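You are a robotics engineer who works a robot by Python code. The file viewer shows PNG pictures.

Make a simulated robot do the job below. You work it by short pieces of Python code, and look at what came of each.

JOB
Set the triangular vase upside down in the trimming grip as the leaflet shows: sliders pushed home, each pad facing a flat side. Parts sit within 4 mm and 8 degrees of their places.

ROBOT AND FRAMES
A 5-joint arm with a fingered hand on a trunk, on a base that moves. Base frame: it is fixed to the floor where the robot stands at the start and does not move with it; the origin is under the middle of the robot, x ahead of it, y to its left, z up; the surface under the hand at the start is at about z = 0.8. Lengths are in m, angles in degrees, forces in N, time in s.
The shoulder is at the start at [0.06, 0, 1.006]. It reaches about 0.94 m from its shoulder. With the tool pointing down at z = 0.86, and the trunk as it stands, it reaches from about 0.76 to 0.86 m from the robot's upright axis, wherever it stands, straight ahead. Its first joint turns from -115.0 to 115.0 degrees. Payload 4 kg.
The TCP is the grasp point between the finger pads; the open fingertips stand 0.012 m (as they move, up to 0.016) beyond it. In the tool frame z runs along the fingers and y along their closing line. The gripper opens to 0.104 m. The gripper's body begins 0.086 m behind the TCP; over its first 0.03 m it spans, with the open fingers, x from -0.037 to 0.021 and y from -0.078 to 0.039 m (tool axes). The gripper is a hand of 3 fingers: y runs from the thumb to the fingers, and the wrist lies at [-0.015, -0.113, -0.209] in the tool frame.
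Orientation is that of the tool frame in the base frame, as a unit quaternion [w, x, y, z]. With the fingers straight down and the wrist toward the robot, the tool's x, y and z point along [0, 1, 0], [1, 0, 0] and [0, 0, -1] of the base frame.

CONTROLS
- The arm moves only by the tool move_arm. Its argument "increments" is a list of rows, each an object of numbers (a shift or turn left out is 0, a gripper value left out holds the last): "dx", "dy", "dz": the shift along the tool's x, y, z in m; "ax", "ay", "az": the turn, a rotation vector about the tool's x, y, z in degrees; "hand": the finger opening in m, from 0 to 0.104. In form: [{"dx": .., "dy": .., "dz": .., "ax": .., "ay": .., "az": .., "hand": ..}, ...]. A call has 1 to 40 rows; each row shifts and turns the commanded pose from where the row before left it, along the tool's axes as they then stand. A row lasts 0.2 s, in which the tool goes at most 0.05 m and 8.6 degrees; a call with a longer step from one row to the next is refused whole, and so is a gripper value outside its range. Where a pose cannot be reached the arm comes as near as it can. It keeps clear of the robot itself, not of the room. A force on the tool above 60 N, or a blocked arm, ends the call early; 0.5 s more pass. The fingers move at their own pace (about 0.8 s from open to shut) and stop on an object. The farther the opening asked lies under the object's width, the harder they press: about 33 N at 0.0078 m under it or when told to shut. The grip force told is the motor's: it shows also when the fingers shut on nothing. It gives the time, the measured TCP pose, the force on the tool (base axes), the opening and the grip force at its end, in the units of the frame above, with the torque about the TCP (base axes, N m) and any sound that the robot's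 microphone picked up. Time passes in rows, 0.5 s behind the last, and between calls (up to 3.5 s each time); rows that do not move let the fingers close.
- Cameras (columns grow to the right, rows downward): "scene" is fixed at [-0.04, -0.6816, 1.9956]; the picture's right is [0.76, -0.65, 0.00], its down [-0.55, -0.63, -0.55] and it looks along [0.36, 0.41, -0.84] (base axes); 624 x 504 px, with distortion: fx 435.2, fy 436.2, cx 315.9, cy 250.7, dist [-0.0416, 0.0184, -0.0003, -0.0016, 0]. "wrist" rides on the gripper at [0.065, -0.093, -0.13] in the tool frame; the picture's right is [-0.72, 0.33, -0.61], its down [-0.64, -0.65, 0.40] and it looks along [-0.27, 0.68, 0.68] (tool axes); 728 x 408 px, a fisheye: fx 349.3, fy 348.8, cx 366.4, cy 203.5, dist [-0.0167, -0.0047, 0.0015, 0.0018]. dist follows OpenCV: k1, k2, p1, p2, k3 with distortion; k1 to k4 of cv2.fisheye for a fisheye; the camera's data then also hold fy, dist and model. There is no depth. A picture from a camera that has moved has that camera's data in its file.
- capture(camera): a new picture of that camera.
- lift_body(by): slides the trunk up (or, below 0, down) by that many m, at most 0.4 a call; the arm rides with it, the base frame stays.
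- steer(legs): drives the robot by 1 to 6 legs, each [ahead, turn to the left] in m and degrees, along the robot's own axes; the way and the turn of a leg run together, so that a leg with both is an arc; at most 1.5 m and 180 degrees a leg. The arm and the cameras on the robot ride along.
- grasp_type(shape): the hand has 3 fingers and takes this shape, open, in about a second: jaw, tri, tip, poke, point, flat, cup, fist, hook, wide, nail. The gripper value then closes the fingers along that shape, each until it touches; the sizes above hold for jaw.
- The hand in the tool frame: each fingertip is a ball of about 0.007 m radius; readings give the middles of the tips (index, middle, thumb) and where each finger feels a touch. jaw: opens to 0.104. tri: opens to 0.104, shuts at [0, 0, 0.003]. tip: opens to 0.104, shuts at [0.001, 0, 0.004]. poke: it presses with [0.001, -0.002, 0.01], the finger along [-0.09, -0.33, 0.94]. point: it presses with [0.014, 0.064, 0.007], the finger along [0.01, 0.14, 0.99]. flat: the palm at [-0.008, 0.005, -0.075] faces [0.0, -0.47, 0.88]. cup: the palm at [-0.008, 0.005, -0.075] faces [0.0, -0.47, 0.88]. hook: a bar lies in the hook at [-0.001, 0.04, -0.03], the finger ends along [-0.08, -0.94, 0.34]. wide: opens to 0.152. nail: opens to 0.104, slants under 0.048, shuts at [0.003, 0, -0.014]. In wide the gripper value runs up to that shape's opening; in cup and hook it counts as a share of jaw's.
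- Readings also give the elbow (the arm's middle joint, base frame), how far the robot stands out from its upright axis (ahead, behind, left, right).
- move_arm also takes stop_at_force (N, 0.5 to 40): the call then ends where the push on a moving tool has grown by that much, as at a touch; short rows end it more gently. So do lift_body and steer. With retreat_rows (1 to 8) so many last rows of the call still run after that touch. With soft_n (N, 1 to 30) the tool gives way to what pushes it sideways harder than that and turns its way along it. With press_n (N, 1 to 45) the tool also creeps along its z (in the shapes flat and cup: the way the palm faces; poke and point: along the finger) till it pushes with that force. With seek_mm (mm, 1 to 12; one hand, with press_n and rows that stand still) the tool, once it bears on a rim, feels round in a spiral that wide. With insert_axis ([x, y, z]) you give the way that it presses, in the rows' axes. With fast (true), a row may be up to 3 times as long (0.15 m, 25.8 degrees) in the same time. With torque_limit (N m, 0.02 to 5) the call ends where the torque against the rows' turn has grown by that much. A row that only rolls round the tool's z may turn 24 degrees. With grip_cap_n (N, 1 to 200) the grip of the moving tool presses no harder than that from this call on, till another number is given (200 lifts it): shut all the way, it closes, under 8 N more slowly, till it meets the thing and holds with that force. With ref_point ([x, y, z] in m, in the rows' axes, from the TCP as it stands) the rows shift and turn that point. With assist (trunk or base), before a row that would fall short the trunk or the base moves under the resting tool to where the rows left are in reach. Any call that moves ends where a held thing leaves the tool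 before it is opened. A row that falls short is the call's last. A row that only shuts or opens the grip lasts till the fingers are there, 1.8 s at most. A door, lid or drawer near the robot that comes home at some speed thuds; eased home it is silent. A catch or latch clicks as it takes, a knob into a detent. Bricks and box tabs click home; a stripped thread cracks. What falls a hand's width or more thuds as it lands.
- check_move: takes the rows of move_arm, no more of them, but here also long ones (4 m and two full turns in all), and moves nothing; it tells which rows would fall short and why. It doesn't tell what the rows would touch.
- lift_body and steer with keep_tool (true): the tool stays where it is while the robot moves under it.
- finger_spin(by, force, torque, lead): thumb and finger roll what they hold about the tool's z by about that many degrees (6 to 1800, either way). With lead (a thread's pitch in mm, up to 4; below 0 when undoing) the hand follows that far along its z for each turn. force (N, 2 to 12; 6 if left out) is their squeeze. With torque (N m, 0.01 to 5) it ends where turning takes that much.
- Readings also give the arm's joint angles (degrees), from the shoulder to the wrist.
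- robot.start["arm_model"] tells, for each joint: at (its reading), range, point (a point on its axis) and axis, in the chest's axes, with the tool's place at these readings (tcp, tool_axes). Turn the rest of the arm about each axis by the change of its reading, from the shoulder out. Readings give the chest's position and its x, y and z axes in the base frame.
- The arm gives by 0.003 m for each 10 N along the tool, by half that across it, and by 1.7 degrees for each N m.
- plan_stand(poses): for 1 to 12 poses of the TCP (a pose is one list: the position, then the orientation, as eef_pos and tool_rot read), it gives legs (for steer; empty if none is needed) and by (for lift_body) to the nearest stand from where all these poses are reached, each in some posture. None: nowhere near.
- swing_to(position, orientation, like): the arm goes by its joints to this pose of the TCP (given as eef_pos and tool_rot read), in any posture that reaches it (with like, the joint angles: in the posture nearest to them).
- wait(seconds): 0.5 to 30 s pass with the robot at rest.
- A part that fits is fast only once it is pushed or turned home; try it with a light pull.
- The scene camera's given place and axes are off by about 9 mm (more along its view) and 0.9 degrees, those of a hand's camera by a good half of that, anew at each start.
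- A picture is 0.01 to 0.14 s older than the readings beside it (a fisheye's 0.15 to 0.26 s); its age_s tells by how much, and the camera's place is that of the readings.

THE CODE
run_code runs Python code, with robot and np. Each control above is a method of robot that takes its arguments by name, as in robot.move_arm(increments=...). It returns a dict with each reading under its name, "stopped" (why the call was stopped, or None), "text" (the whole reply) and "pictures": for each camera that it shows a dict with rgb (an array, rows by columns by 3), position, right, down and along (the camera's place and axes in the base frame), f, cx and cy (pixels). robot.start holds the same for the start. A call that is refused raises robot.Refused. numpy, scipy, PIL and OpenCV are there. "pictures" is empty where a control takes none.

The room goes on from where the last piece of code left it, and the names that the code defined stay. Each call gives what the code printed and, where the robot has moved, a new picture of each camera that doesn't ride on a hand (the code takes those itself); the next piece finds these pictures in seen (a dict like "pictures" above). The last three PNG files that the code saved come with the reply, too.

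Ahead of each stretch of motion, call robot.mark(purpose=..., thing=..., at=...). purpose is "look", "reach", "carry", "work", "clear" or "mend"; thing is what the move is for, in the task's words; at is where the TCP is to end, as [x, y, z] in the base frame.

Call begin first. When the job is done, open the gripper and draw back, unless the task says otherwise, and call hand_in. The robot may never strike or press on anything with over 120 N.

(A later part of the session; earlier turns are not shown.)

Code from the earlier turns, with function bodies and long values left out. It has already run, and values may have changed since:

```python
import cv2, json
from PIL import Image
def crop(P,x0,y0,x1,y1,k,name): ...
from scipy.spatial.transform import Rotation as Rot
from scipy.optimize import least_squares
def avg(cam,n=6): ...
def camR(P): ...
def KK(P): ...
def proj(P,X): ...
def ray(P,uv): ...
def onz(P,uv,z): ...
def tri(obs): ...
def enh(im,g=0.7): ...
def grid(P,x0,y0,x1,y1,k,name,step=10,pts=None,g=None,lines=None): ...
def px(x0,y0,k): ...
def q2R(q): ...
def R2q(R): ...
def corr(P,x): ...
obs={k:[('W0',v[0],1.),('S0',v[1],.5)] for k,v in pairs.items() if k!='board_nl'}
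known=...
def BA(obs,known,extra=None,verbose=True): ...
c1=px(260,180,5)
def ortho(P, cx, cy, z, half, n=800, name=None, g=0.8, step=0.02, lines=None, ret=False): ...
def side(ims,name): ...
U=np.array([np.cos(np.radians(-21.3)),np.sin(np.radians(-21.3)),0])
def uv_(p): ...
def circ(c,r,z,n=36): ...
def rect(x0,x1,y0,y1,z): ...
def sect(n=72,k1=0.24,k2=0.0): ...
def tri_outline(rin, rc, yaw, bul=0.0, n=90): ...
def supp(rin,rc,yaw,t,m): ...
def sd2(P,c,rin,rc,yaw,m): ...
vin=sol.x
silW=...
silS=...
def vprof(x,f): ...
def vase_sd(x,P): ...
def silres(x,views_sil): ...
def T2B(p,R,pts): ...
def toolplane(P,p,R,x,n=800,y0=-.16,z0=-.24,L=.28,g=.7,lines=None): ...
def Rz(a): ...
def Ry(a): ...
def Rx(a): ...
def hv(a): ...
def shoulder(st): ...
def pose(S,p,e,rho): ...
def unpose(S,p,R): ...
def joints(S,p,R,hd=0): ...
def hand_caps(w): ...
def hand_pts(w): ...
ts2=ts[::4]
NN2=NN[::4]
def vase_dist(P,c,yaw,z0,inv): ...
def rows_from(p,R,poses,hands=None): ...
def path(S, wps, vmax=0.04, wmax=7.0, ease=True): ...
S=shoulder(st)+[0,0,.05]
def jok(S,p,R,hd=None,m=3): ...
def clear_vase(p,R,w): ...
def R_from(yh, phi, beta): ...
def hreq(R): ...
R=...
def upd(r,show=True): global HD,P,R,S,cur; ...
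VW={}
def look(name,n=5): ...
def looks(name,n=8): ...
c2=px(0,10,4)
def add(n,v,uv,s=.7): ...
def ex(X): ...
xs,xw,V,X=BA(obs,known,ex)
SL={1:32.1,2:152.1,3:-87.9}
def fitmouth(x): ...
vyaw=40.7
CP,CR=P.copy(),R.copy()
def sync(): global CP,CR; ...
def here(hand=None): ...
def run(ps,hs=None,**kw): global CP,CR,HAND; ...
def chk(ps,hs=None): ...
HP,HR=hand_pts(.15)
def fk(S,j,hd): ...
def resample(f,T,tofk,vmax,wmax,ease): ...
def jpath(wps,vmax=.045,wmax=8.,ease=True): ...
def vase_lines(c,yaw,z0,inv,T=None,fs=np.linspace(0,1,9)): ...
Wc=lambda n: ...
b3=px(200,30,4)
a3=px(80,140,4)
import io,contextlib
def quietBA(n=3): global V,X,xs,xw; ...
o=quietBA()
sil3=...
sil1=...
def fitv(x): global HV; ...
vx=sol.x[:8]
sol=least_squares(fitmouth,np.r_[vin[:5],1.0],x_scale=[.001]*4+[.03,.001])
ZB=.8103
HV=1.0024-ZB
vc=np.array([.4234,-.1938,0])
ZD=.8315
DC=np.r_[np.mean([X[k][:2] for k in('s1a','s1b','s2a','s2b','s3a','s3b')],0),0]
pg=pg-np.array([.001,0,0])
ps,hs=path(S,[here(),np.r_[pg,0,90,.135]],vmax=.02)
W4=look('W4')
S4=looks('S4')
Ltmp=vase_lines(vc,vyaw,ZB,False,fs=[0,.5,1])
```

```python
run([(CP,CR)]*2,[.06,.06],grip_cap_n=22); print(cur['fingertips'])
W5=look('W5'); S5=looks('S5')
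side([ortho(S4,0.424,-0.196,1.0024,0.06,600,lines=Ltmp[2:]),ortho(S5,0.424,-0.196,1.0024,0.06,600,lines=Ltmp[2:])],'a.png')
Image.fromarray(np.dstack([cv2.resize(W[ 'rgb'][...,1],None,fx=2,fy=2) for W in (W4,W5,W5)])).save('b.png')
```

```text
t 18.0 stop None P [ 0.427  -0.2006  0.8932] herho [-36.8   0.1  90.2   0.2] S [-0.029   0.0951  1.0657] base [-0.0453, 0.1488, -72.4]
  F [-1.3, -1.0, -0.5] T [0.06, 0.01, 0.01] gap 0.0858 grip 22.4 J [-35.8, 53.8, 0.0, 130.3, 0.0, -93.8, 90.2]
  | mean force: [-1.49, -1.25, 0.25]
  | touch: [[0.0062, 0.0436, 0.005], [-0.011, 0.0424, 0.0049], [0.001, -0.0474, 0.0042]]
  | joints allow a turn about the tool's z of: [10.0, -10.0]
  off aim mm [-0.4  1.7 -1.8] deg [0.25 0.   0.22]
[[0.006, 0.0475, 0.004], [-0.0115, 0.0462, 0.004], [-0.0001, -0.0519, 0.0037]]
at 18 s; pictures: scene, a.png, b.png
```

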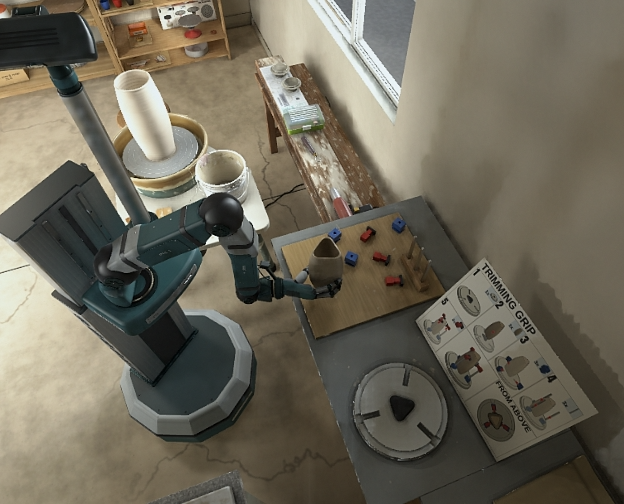

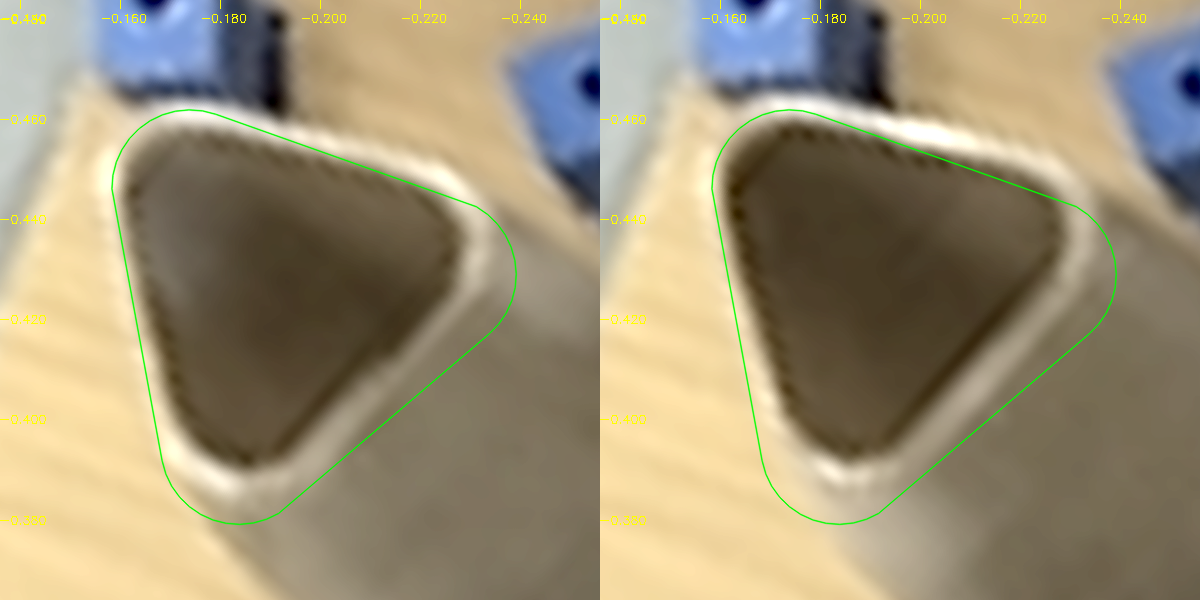

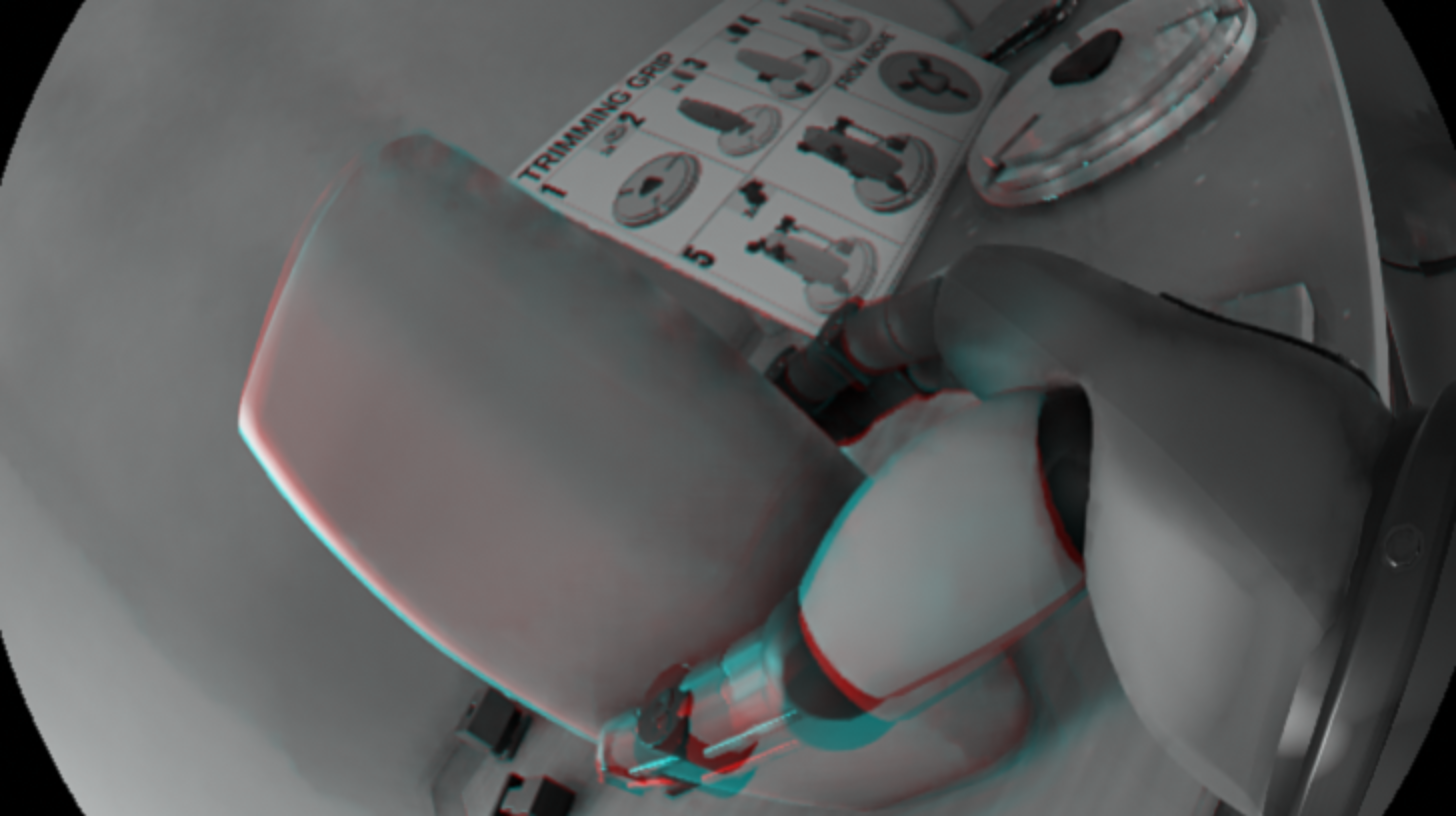

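```python
def reg(Ia,Ib,half,n,mask,x0=(0,0,0)):
    A=cv2.GaussianBlur(Ia.astype(np.float32).mean(2),(0,0),3); B=cv2.GaussianBlur(Ib.astype(np.float32).mean(2),(0,0),3)
    from scipy.optimize import minimize
    def f(x):
        M=cv2.getRotationMatrix2D((n/2-.5,n/2-.5),x[2],1); M[:,2]+=np.array([-x[1],-x[0]])*1e-3/(2*half)*n
        Aw=cv2.warpAffine(A,M,(n,n)); m=cv2.warpAffine(mask.astype(np.float32),M,(n,n))>.5
        return -np.corrcoef(Aw[m],B[m])[0,1]
    r=minimize(f,x0,method='Nelder-Mead',options={'initial_simplex':np.r_[[x0],np.array(x0)+np.eye(3)*2]}); return r.x,r.fun
Ia=ortho(corr(VW['S2'],xs),*vc[:2],1.0024,.06,600,ret=True); Ib=ortho(S5,*vc[:2],1.0024,.06,600,ret=True)
t=(np.arange(600)+.5)/600*.12-.06; XX,YY=np.meshgrid(-t,-t,indexing='ij')
dm=(np.c_[XX.ravel(),YY.ravel()]@NN2.T-supp(.0268,.0388,.71,ts2,.02)).max(1).reshape(600,600)
print(reg(Ia,Ib,.06,600,np.abs(dm)<.004,(5,1,7)))
xr,_=reg(Ia,Ib,.06,600,np.abs(dm)<.004,(5,1,7))
vc2=vc+np.r_[xr[:2]*1e-3,0]; vyaw2=40.7+xr[2]
G_p=R.T@(np.r_[vc2[:2],1.0024]-P); G_R=R.T@Rz(vyaw2)   # mouth centre and vase axes in the tool
print('mouth in tool',G_p)
VP=np.concatenate(vase_lines(np.zeros(3),0,-HV,False))
def vase_pts(p,Q): return T2B(p+Q@G_p,Q@G_R,VP)
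tgt=np.r_[DC[:2],ZD+.035]
pp=tgt.copy()
for i in range(4):
    Rp,h=pose(S,pp,0,-90); pp=tgt-Rp@G_p
vv=(Rp@G_R)[:,0]; print(pp,h,'vertex',np.degrees(np.arctan2(vv[1],vv[0]))%120,'want',92.1,joints(S,pp,Rp,HD)[0])
wps=[here(),np.r_[CP+[0,0,.045],0,90,.06],np.r_[.405,-.29,1.02,0,40,.06],np.r_[.36,-.50,1.04,0,-60,.06],np.r_[pp+[0,0,.035],0,-90,.06],np.r_[pp,0,-90,.06]]
ps,hs=path(S,wps,vmax=.03,wmax=7)
for q,Q in ps:
    vp=vase_pts(q,Q); H_=T2B(q,Q,HP); print(q,joints(S,q,Q,HD)[0].round(0),round(vp[:,2].min(),3),round((vp@U).max(),3),round((H_[:,2]-HR).min(),3))
chk(ps)
```

```text
(array([6.196 , 2.2908, 6.4439]), np.float64(-0.9278570251496672))
mouth in tool [ 0.1092 -0.0095  0.0027]
[ 0.3303 -0.6096  0.9757] -60.42333322599835 vertex 95.83553038513955 want 92.1 [-11.9767  53.7974  85.682  -49.476  -90.    ]
[ 0.4274 -0.2023  0.9051] [-36.  52. 131. -93.  90.] 0.822 0.512 0.847
[ 0.4274 -0.2023  0.9268] [-36.  48. 133. -91.  90.] 0.844 0.512 0.869
[ 0.4268 -0.2047  0.9555] [-35.  42. 135. -87.  89.] 0.871 0.513 0.898
[ 0.4239 -0.2158  0.9757] [-34.  37. 136. -83.  82.] 0.888 0.515 0.923
[ 0.4209 -0.2271  0.9878] [-33.  34. 136. -80.  75.] 0.897 0.518 0.939
[ 0.4179 -0.2386  0.9969] [-32.  32. 136. -78.  69.] 0.904 0.522 0.953
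[ 0.4149 -0.2502  1.0043] [-31.  30. 136. -76.  62.] 0.911 0.528 0.965
[ 0.4119 -0.262   1.0104] [-30.  28. 135. -73.  55.] 0.918 0.534 0.965
[ 0.4089 -0.2739  1.0153] [-29.  27. 134. -71.  49.] 0.925 0.54 0.964
[ 0.4059 -0.2861  1.0191] [-28.  26. 133. -69.  42.] 0.932 0.546 0.962
[ 0.403  -0.2987  1.0218] [-27.  25. 132. -68.  35.] 0.939 0.552 0.96
[ 0.4001 -0.3112  1.0242] [-26.  25. 131. -66.  29.] 0.947 0.558 0.958
[ 0.3975 -0.3235  1.0264] [-25.  25. 130. -65.  22.] 0.956 0.564 0.957
[ 0.3949 -0.3359  1.0285] [-25.  25. 129. -63.  15.] 0.965 0.569 0.957
[ 0.3923 -0.3483  1.0305] [-24.  25. 127. -62.   9.] 0.969 0.573 0.957
[ 0.3897 -0.3609  1.0322] [-23.  25. 126. -61.   2.] 0.969 0.577 0.958
[ 0.3872 -0.3737  1.0338] [-23.  25. 124. -59.  -5.] 0.966 0.58 0.96
[ 0.3845 -0.3869  1.0352] [-22.  26. 122. -58. -12.] 0.959 0.583 0.962
[ 0.3818 -0.4006  1.0364] [-22.  27. 121. -57. -18.] 0.95 0.585 0.966
[ 0.3789 -0.4147  1.0375] [-21.  27. 119. -56. -25.] 0.941 0.587 0.97
[ 0.3758 -0.4295  1.0384] [-21.  28. 117. -55. -32.] 0.934 0.588 0.974
[ 0.3725 -0.4449  1.039 ] [-20.  30. 115. -54. -39.] 0.928 0.588 0.979
[ 0.3689 -0.4611  1.0395] [-19.  31. 112. -53. -45.] 0.923 0.587 0.978
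[ 0.3651 -0.4782  1.0399] [-18.  33. 110. -52. -52.] 0.92 0.586 0.973
[ 0.3609 -0.4963  1.04  ] [-18.  34. 107. -51. -59.] 0.918 0.584 0.969
[ 0.3558 -0.5167  1.0392] [-17.  36. 104. -50. -65.] 0.917 0.582 0.964
[ 0.3496 -0.54    1.0365] [-15.  39. 100. -49. -72.] 0.916 0.579 0.958
[ 0.3428 -0.5648  1.0322] [-14.  42.  96. -48. -79.] 0.915 0.577 0.951
[ 0.3356 -0.5906  1.0252] [-13.  46.  91. -47. -85.] 0.912 0.576 0.943
[ 0.3303 -0.6096  1.0075] [-12.  50.  87. -47. -90.] 0.898 0.576 0.925
[ 0.3303 -0.6096  0.9858] [-12.  53.  86. -49. -90.] 0.876 0.576 0.903
[ 0.3303 -0.6096  0.9757] [-12.  54.  86. -49. -90.] 0.866 0.576 0.893
every row is in reach
fingertips at the last pose, as now bent (base frame): [[0.377, -0.619, 0.969], [0.376, -0.618, 0.986], [0.279, -0.606, 0.975]]
at 18 s; pictures: scene
```

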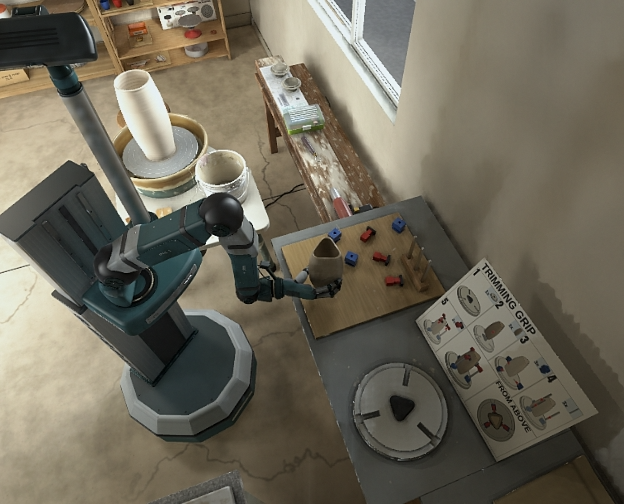

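```python
robot.mark(purpose='carry',thing='triangular vase',at=[0.33,-0.61,0.94])
ps,hs=path(S,[here(),np.r_[CP+[0,0,.04],0,90,.06]],vmax=.02)
run(ps+[ps[-1]]*0); print(cur['fingertips'])
W6=look('W6')
Image.fromarray(np.dstack([cv2.resize(W[ 'rgb'][...,1],None,fx=2,fy=2) for W in (W5,W6,W6)])).save('b.png')
```

```text
t 19.4 stop None P [ 0.4292 -0.2002  0.9345] herho [-36.5  -0.2  90.    0. ] S [-0.0286  0.095   1.0657] base [-0.0453, 0.1488, -72.4]
  F [1.2, 0.1, -4.9] T [-0.03, 0.0, 0.01] gap 0.0851 grip 22.0 J [-35.8, 46.4, 0.0, 133.6, 0.0, -90.2, 90.1]
  | touch: [[0.0061, 0.0415, 0.0051], [-0.0096, 0.0415, 0.0051], [-0.0011, -0.0472, 0.0039]]
  | joints allow a turn about the tool's z of: [10.0, -10.0]
  off aim mm [ 1.8  2.1 -0.5] deg [-0.16 -0.16  0.29]
[[0.0059, 0.0458, 0.0042], [-0.0115, 0.0462, 0.004], [-0.0007, -0.0525, 0.0039]]
at 19 s; pictures: scene, b.png
```

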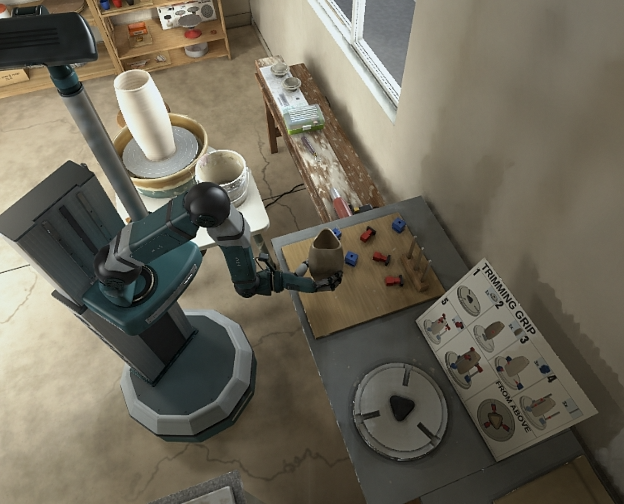

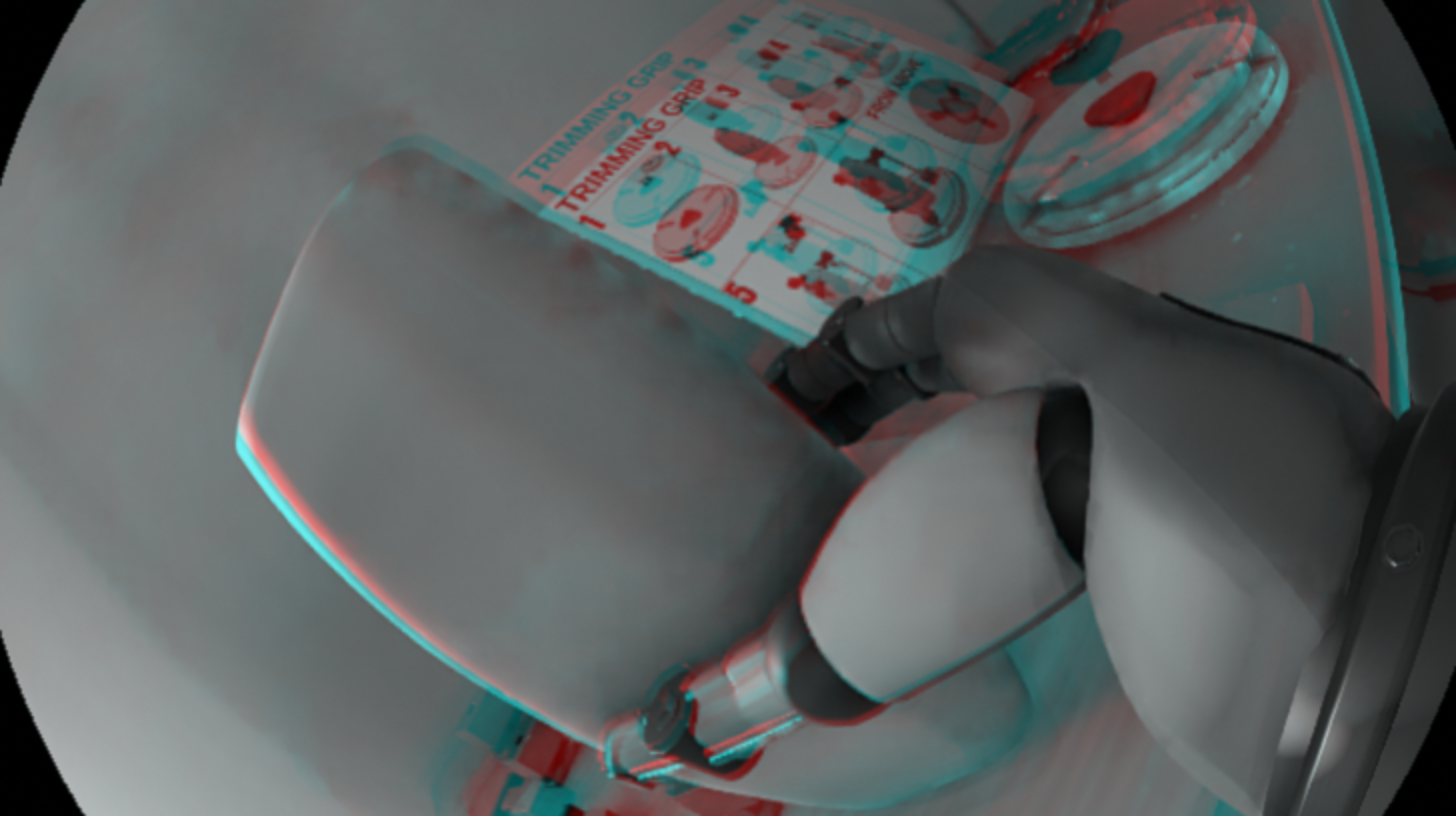

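```python
pe=np.r_[S[:2]+.545*hv(-85)[:2],1.04]
m1=np.r_[S[:2]+.55*hv(-38)[:2],1.015]; m2=np.r_[S[:2]+.555*hv(-62)[:2],1.04]
ps,hs=path(S,[here(),np.r_[m1,0,65,.06],np.r_[m2,0,-15,.06],np.r_[pe,0,-90,.06]],vmax=.035,wmax=7.5)
print(len(ps),[round(vase_pts(q,Q)[:,2].min(),3) for q,Q in ps],max(joints(S,q,Q,HD)[0][2] for q,Q in ps),joints(S,*ps[-1],HD)[0])
t_=robot.check_move(increments=rows_from(CP,CR,ps))['text']; print(t_)
if t_.startswith('every'):
    run(ps); print(cur['fingertips'])
    W7=look('W7'); S7=looks('S7')
    Image.fromarray(np.dstack([cv2.resize(W[ 'rgb'][...,1],None,fx=2,fy=2) for W in (W5,W7,W7)])).save('b.png')
    crop(enh(W7['rgb']),0,0,728,408,2,'a.png')
```

```text
27 [np.float64(0.86), np.float64(0.879), np.float64(0.903), np.float64(0.919), np.float64(0.925), np.float64(0.93), np.float64(0.937), np.float64(0.944), np.float64(0.952), np.float64(0.961), np.float64(0.97), np.float64(0.976), np.float64(0.976), np.float64(0.973), np.float64(0.965), np.float64(0.954), np.float64(0.944), np.float64(0.935), np.float64(0.928), np.float64(0.923), np.float64(0.92), np.float64(0.918), np.float64(0.918), np.float64(0.921), np.float64(0.925), np.float64(0.929), np.float64(0.931)] 139.88392318497108 [  8.8823  19.3637 139.8839 -69.2443 -90.    ]
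every row is in reach
fingertips at the last pose, as now bent (base frame): [[0.058, -0.473, 1.034], [0.058, -0.473, 1.051], [-0.029, -0.426, 1.041]]
t 25.2 stop None P [ 0.0181 -0.4488  1.0403] herho [-81.5   0.2 -89.8   0.4] S [-0.029   0.0947  1.0657] base [-0.0453, 0.1488, -72.4]
  F [0.5, 0.4, -4.1] T [-0.01, -0.03, -0.01] gap 0.0838 grip 21.7 J [8.8, 19.3, 0.0, 139.8, 0.0, -69.0, -89.9]
  | touch: [[0.0059, 0.0399, 0.0048], [-0.0101, 0.0393, 0.0059], [0.0013, -0.049, 0.0038]]
  | joints allow a turn about the tool's z of: [10.0, 0.0]
  off aim mm [-0.8 -0.9  0.3] deg [ 0.19 -0.17  0.16]
[[0.0054, 0.0438, 0.0049], [-0.0116, 0.0437, 0.0044], [0.0007, -0.0531, 0.0035]]
at 25 s; pictures: scene, b.png, a.png
```

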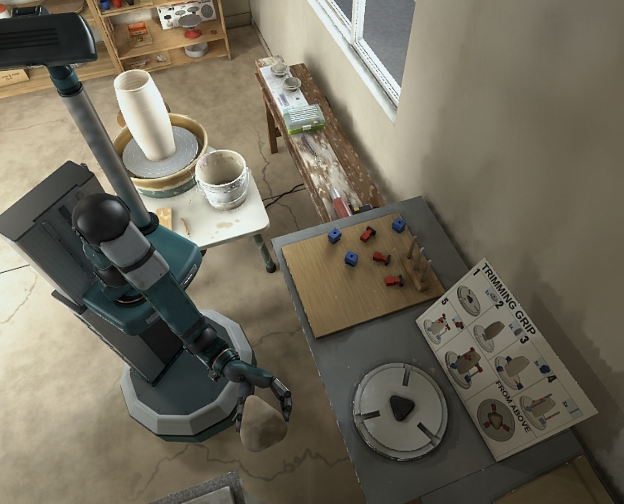

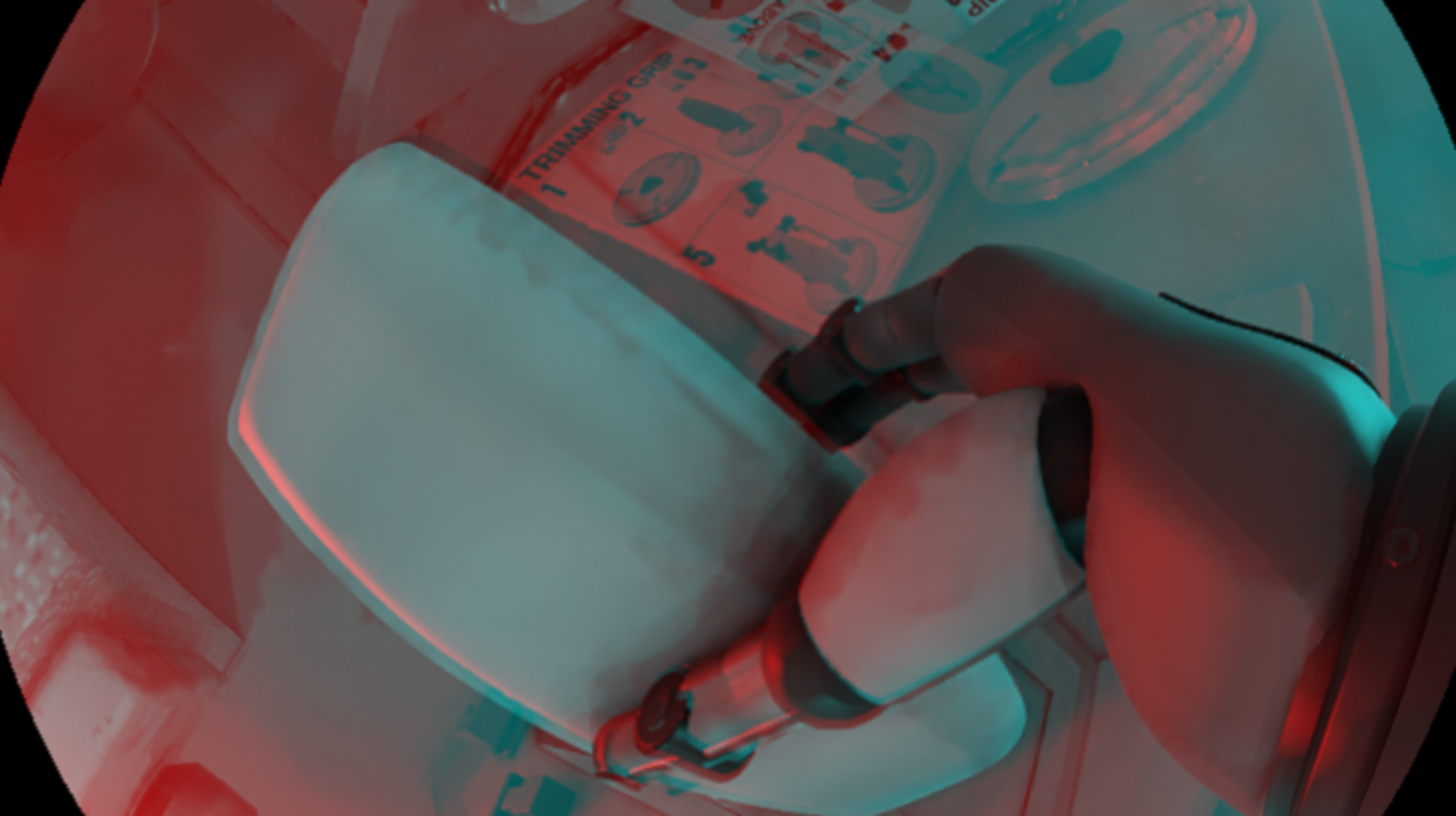

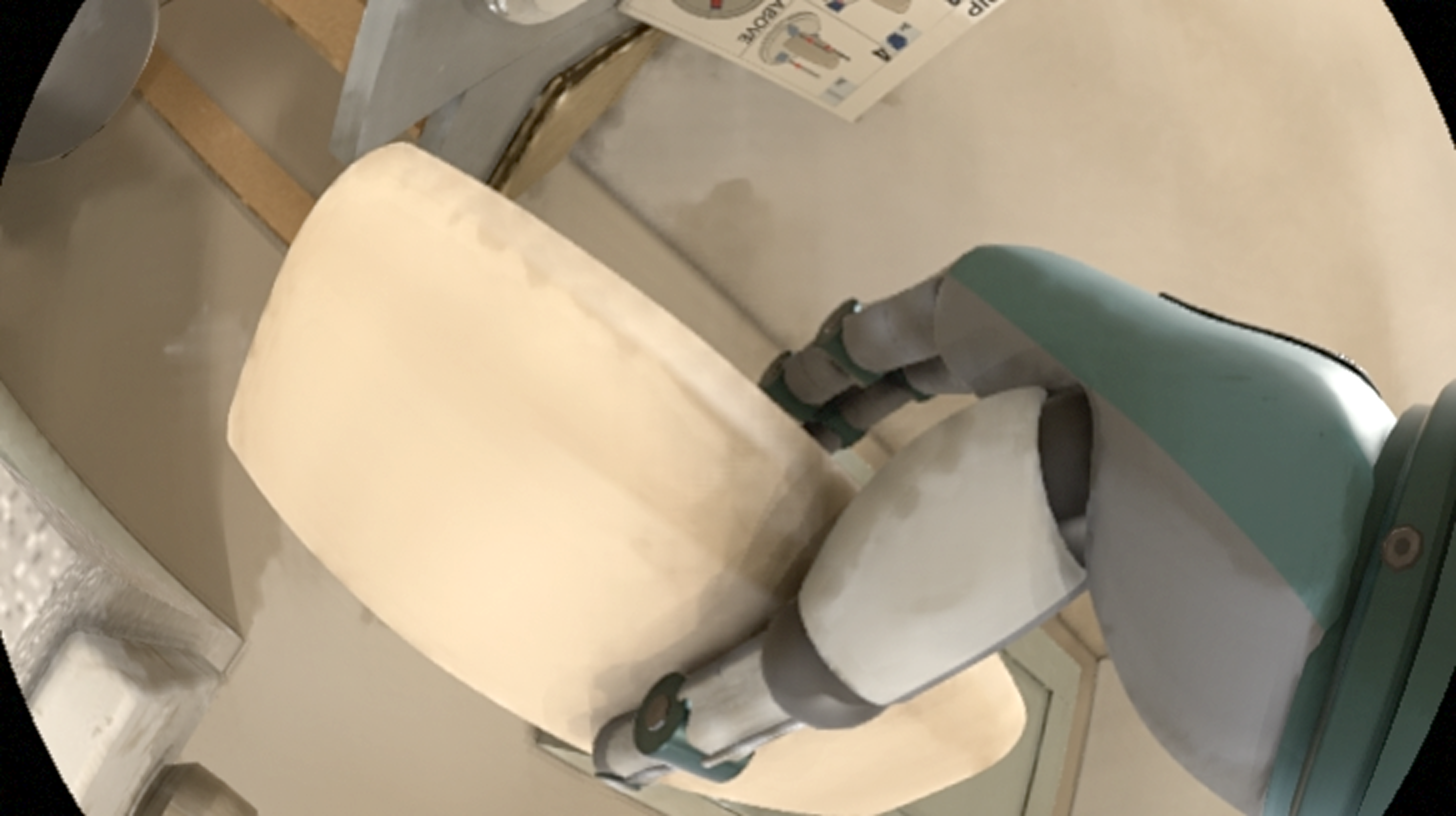

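```python
Lv=vase_lines(np.zeros(3),0,-HV,False,T=lambda q:T2B(P+R@G_p,R@G_R,q),fs=[0,.6,1])
grid(S7,220,375,305,460,12,'a.png',g=.8)
grid(S7,220,375,305,460,12,'b.png',g=.8,lines=Lv)
grid(W7,100,50,540,408,3,'c.png',step=20,g=1.3)
```

```text
at 25 s; pictures: a.png, b.png, c.png
```

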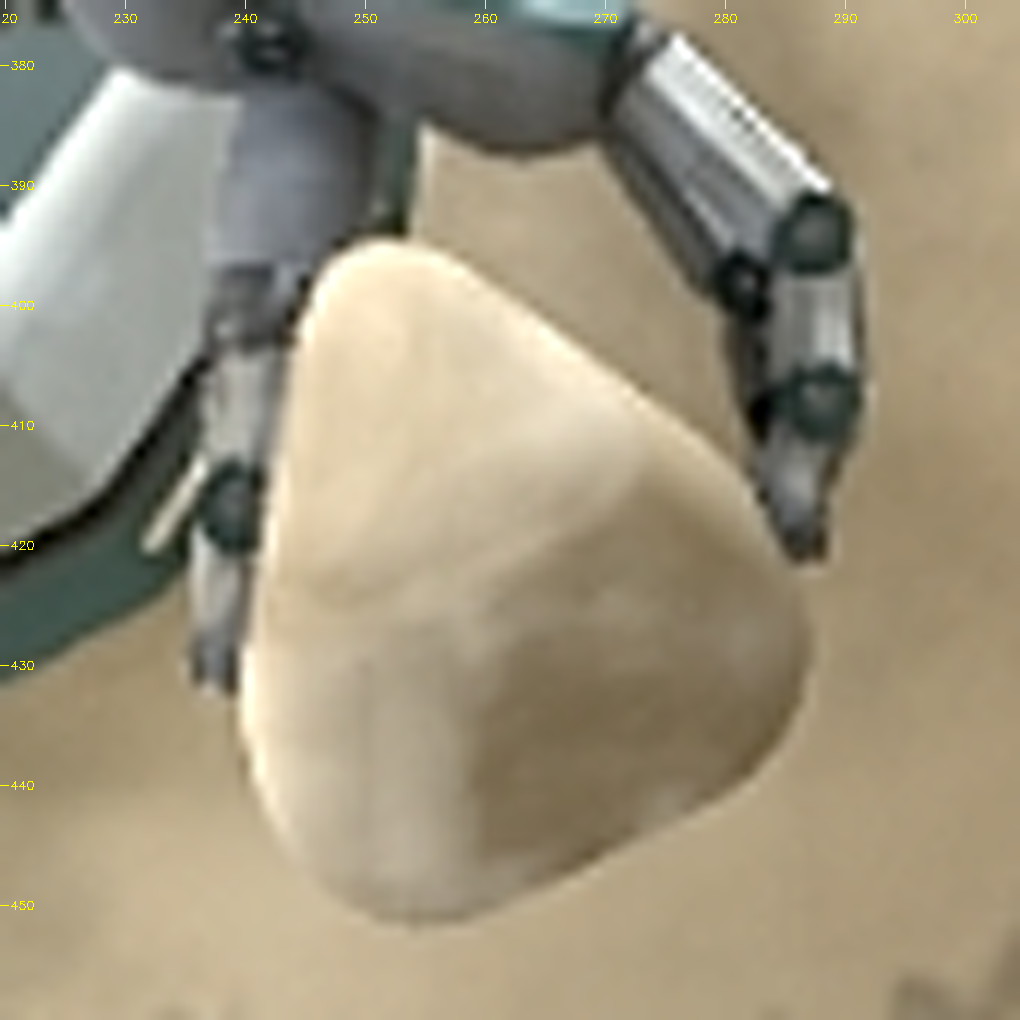

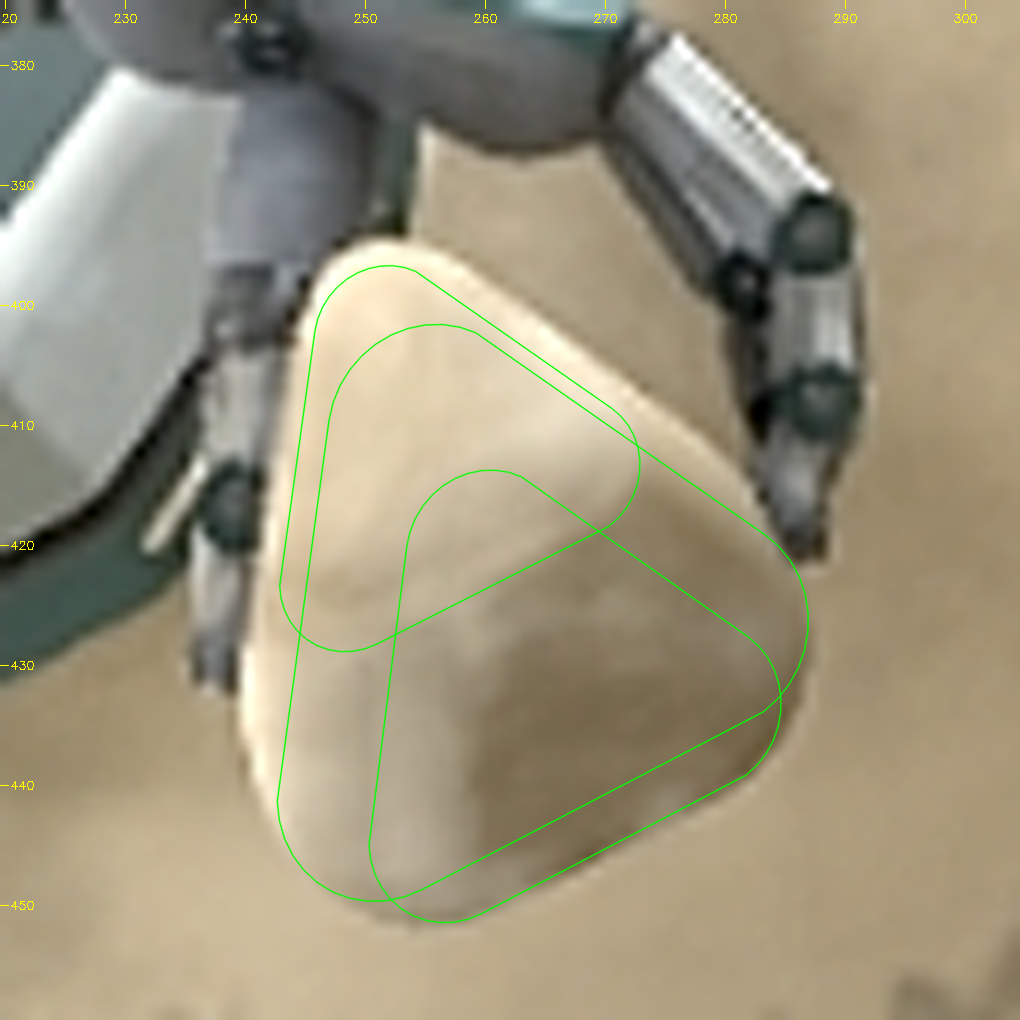

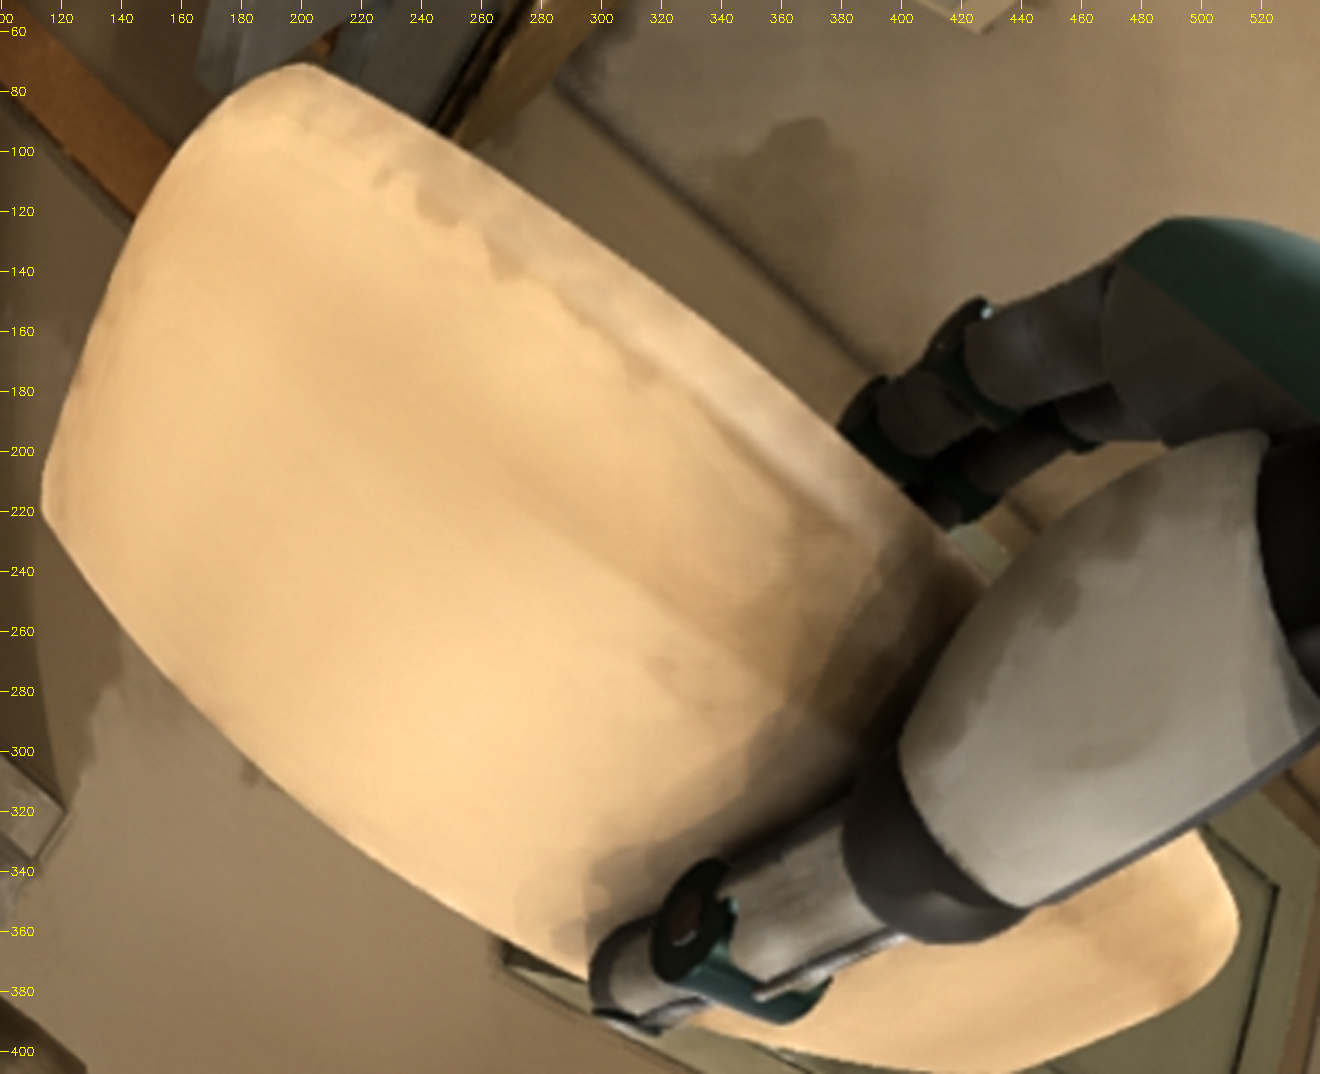

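```python
a7=px(220,375,12); c7=px(100,50,3)
silS7=np.array([a7(*p) for p in [(325,275),(360,243),(410,239),(470,266),(550,325),(640,392),(720,450),(795,570),(814,650),(795,730),(740,785),(650,830),(550,885),(470,918),(400,925),(340,902),(285,850),(250,775),(238,700),(262,560),(283,420)]])
silW7=np.array([c7(*p) for p in [(305,62),(260,76),(200,125),(140,210),(95,320),(60,420),(42,490),(70,560),(125,632),(200,711),(280,785),(380,859),(480,924),(570,970),(370,92),(440,132),(560,215),(660,287),(760,362),(830,421),(900,483),(975,565),(1205,842),(1235,900),(1235,950),(1195,992),(1120,1026),(1030,1063),(900,1068),(780,1049)]])
FS=np.array([0,.2,.45,.7,1.])
def hsup(sh,f):
    a_=np.polyval(np.polyfit(FS,sh[:5],4),f); k=sh[5]+sh[7]*(f-.5)
    return a_[:,None]*(1+k[:,None]*np.cos(3*ts3)[None]+sh[6]*np.cos(6*ts3)[None])
ts3=np.linspace(0,2*np.pi,120,endpoint=False); NN3=np.c_[np.cos(ts3),np.sin(ts3)]
def vsd(sh,Q):  # local: mouth at z=0, foot at z=-H
    H_=sh[8]; f=np.clip(1+Q[:,2]/H_,0,1); dd=(Q[:,:2]@NN3.T-hsup(sh,f)).max(1)
    return np.maximum(dd,np.abs(Q[:,2]+H_/2)-H_/2)
def vres(sh,p,Rv,Pv,uv):
    o=Rv.T@(Pv['position']-p); D=ray(Pv,uv)@Rv; out=[]
    for dr in D:
        t0=(np.array([0,0,-.095])-o)@dr; tt=np.linspace(t0-.12,t0+.12,49); v=vsd(sh,o+np.outer(tt,dr)); i=v.argmin()
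        tt=np.linspace(tt[i]-.005,tt[i]+.005,41); out.append(vsd(sh,o+np.outer(tt,dr)).min())
    return np.array(out)
P7,R7=P.copy(),R.copy(); S7c=dict(S7)
def fit7(x):
    sh=x[:9]; p1=np.r_[x[9:11],ZB+sh[8]]; R1=Rz(x[11]); r=[]
    for Pv,uv in[(V['W0'],silW),(V['S0'],silS),(V['W1'],sil1),(V['W3'],sil3)]: r.append(vres(sh,p1,R1,Pv,uv)*(.5 if Pv['model']=='radial' else 1))
    p2=P7+R7@x[12:15]; R2=R7@Rot.from_rotvec(np.radians(x[15:18])).as_matrix()@G_R
    r.append(vres(sh,p2,R2,Wc('W7'),silW7)); S_=dict(S7c); S_['position']=S7c['position']+np.r_[x[18:20],0]; r.append(.7*vres(sh,p2,R2,S_,silS7)); r.append(x[18:20]*.5)
    r.append([(x[11]-40.7)*.001])
    return np.concatenate(r)
x0=np.r_[.028,.038,.0445,.0455,.038,.18,.02,0,.192,vc[:2],41,G_p,0,0,0,0,0]
def lsq(f,x0,sc,**k):
    sc=np.array(sc,float); so=least_squares(lambda y:f(x0+(y-100)*sc),np.full(len(x0),100.),diff_step=1e-3,**k); so.x=x0+(so.x-100)*sc; return so
sol=lsq(fit7,x0,[.001]*5+[.02]*3+[.001]*3+[1]+[.001]*3+[1]*3+[.001]*2,max_nfev=25)
print(sol.x); print(np.round(sol.fun*1e3,1)); SH=sol.x[:9]; x7=sol.x
```

```text
[ 0.0315  0.0421  0.049   0.0498  0.042   0.1644 -0.0757 -0.0143  0.1916
  0.4231 -0.1937 42.5411  0.108  -0.0077  0.0019  2.2937 -1.6316 -0.2318
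  0.0028  0.0006]
[ 0.1  0.6 -0.6 -1.4 -2.  -1.4 -0.9 -0.4  0.1  0.5 -0.5  1.2  1.  -0.5
 -0.5 -0.2  0.   0.3 -0.6 -0.8 -0.1 -0.7 -0.5 -0.3 -0.6  0.2  0.5 -0.8
 -0.2 -0.6 -1.  -0.9 -0.5  0.4 -0.2  0.2  1.1  1.4  0.5  0.1 -0.1  0.
 -0.1 -0.2  0.4  0.3 -1.3 -1.8 -0.7 -0.3 -0.9 -0.2  0.3  0.1  0.5  1.
 -0.2  0.6  0.4  1.4  0.3 -0.8 -1.1 -1.2 -0.3  0.4  0.2  0.4  1.2 -0.4
 -0.1  0.9  0.6  0.6  1.5  1.9  2.   1.6  1.2  0.8 -1.  -0.3 -0.2  0.7
  0.1  0.   0.1  0.1  0.1 -0.2 -0.1 -0.4 -0.1 -0.2 -0.4 -0.1 -0.3 -0.
  0.5  0.7  0.9  0.1 -0.  -0.3  0.3  0.7 -0.4 -0.3 -0.2  0.4 -0.  -0.5
 -0.6  0.  -0.6 -0.1  1.4 -0.5  1.1  0.3  0.  -0.9  0.   0.5 -0.3  0.6
  0.2  0.3  1.4 -0.2  0.   1.4  0.3  1.8]
at 25 s; pictures: none, as the robot has not moved
```

```python
G_p=x7[12:15].copy(); G_R=Rot.from_rotvec(np.radians(x7[15:18]-[1,0,0])).as_matrix()@G_R
def arc_to(St):
    bx,by,hd=cur['robot x, y, heading']; c0=S-.06*hv(hd)
    def f(x):
        L,th=x; t=np.radians(th); ch=L*np.sinc(t/2/np.pi); return (c0+ch*hv(hd+th/2)+.06*hv(hd+th))[:2]-St
    so=least_squares(f,[.1,10],x_scale=[.01,5]); L,th=so.x; c1=np.r_[St,0]-.06*hv(hd+th)
    print('arc',so.x,'centre uv',uv_(c1),'heading',hd+th); return [float(L),float(th)]
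leg=arc_to(np.array([.115,-.097]))
upd(robot.steer(legs=[leg])); sync()
def place_vase(dz,xy):
    def f(x):
        Q,h=pose(S,x[:3],x[3],x[4]); return np.r_[(x[:3]+Q@G_p-np.r_[xy[:2],ZD+dz])*100,(Q@G_R)[:2,2]*10]
    so=least_squares(f,np.r_[xy[:2],.95,0,-90]); Q,h=pose(S,so.x[:3],*so.x[3:]); vv=(Q@G_R)[:,0]
    print(so.x,'h',h,'vertex',np.degrees(np.arctan2(vv[1],vv[0]))%120); return so.x
x1=place_vase(.03,DC)
ps,hs=path(S,[here(),np.r_[x1[:2],1.01,x1[3:],.06],np.r_[x1,.06]],vmax=.03)
print([round(vase_pts(q,Q)[:,2].min(),3) for q,Q in ps],[joints(S,q,Q,HD)[0][2].round() for q,Q in ps]); chk(ps)
```

```text
arc [ 0.2403 25.8006] centre uv [[ 0.0881 -0.023   0.    ]] heading -46.59944114252207
t 27.2 stop None P [ 0.3906 -0.5801  1.0396] herho [-56.2  -0.1 -89.9  -0. ] S [ 0.118  -0.1094  1.0665] base [0.0778, -0.0647, -47.6]
  F [-0.5, 0.4, -5.8] T [-0.01, -0.04, 0.03] gap 0.0853 grip 22.1 J [8.7, 19.5, 0.0, 139.8, 0.0, -69.4, -89.9]
  | touch: [[0.007, 0.0405, 0.0055], [-0.0095, 0.0399, 0.0058], [0.0008, -0.048, 0.0042]]
[  0.3269  -0.6134   0.9695   0.9972 -88.6251] h -63.811090559477265 vertex 91.13833073272525
[np.float64(0.93), np.float64(0.929), np.float64(0.923), np.float64(0.91), np.float64(0.888), np.float64(0.87), np.float64(0.861)] [np.float64(140.0), np.float64(140.0), np.float64(140.0), np.float64(140.0), np.float64(139.0), np.float64(138.0), np.float64(138.0)]
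every row is in reach
fingertips at the last pose, as now bent (base frame): [[0.369, -0.625, 0.963], [0.369, -0.626, 0.981], [0.274, -0.606, 0.968]]
at 27 s; pictures: scene
```

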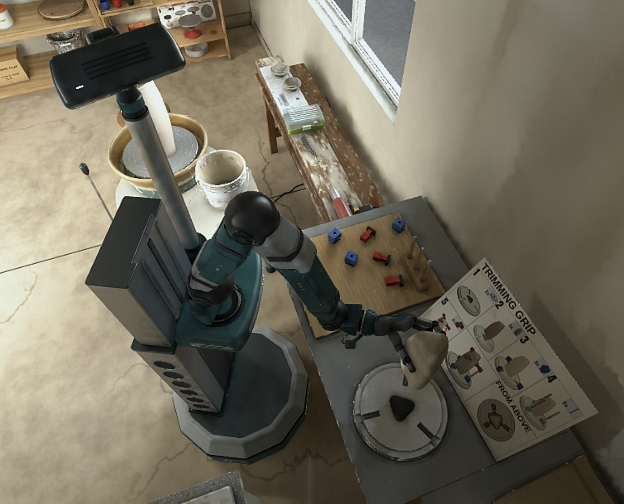

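```python
x1=place_vase(.022,DC)
ps,hs=path(S,[here(),np.r_[x1[:2]+[.004,.002],1.0,x1[3:],.06],np.r_[x1,.06]],vmax=.03)
run(ps)
W8=look('W8'); S8=looks('S8')
def plug_lines(z=0.,k=1.): o=tri_outline(.0235*k,.0355*k,np.radians(92.1),n=36); o=np.r_[o,o[:1]]; return [np.c_[o+DC[:2],np.full(len(o),ZD+z)]]
def slot_lines():
    L=[]
    for k in SL:
        e_=hv(SL[k]); n_=hv(SL[k]+90); L.append([DC+[0,0,ZD]+e_*r+n_*w for r,w in[(.107,.007),(.0589,.007),(.0589,-.007),(.107,-.007)]])
    return L+[circ(DC,.107,ZD)]
Lv=vase_lines(np.zeros(3),0,-HV,False,T=lambda q:T2B(P+R@G_p,R@G_R,q),fs=[1])
grid(Wc('W8'),20,0,340,300,4,'a.png',step=20,g=1)
grid(Wc('W8'),20,0,340,300,4,'b.png',step=20,g=1,lines=Lv+plug_lines()+slot_lines())
grid(S8,350,340,470,460,9,'c.png',g=.8,lines=Lv+plug_lines())
```

```text
[  0.3269  -0.6134   0.9615   0.9972 -88.6251] h -63.811090559477265 vertex 91.13833073272525
t 29.2 stop None P [ 0.3276 -0.6152  0.9613] herho [-63.8   1.2 -88.6  -0.1] S [ 0.1177 -0.1092  1.0665] base [0.0778, -0.0647, -47.6]
  F [-0.1, -0.1, -5.3] T [-0.01, -0.07, -0.02] gap 0.0853 grip 21.5 J [16.4, 34.1, 0.0, 137.1, 0.0, -80.2, -88.6]
  | touch: [[0.0073, 0.0401, 0.005], [-0.0099, 0.039, 0.0065], [0.0008, -0.0481, 0.0036]]
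  | joints allow a turn about the tool's z of: [10.0, -10.0]
  off aim mm [ 0.7 -1.8 -0.2] deg [ 0.16  0.06 -0.08]
at 29 s; pictures: scene, a.png, b.png, c.png
```

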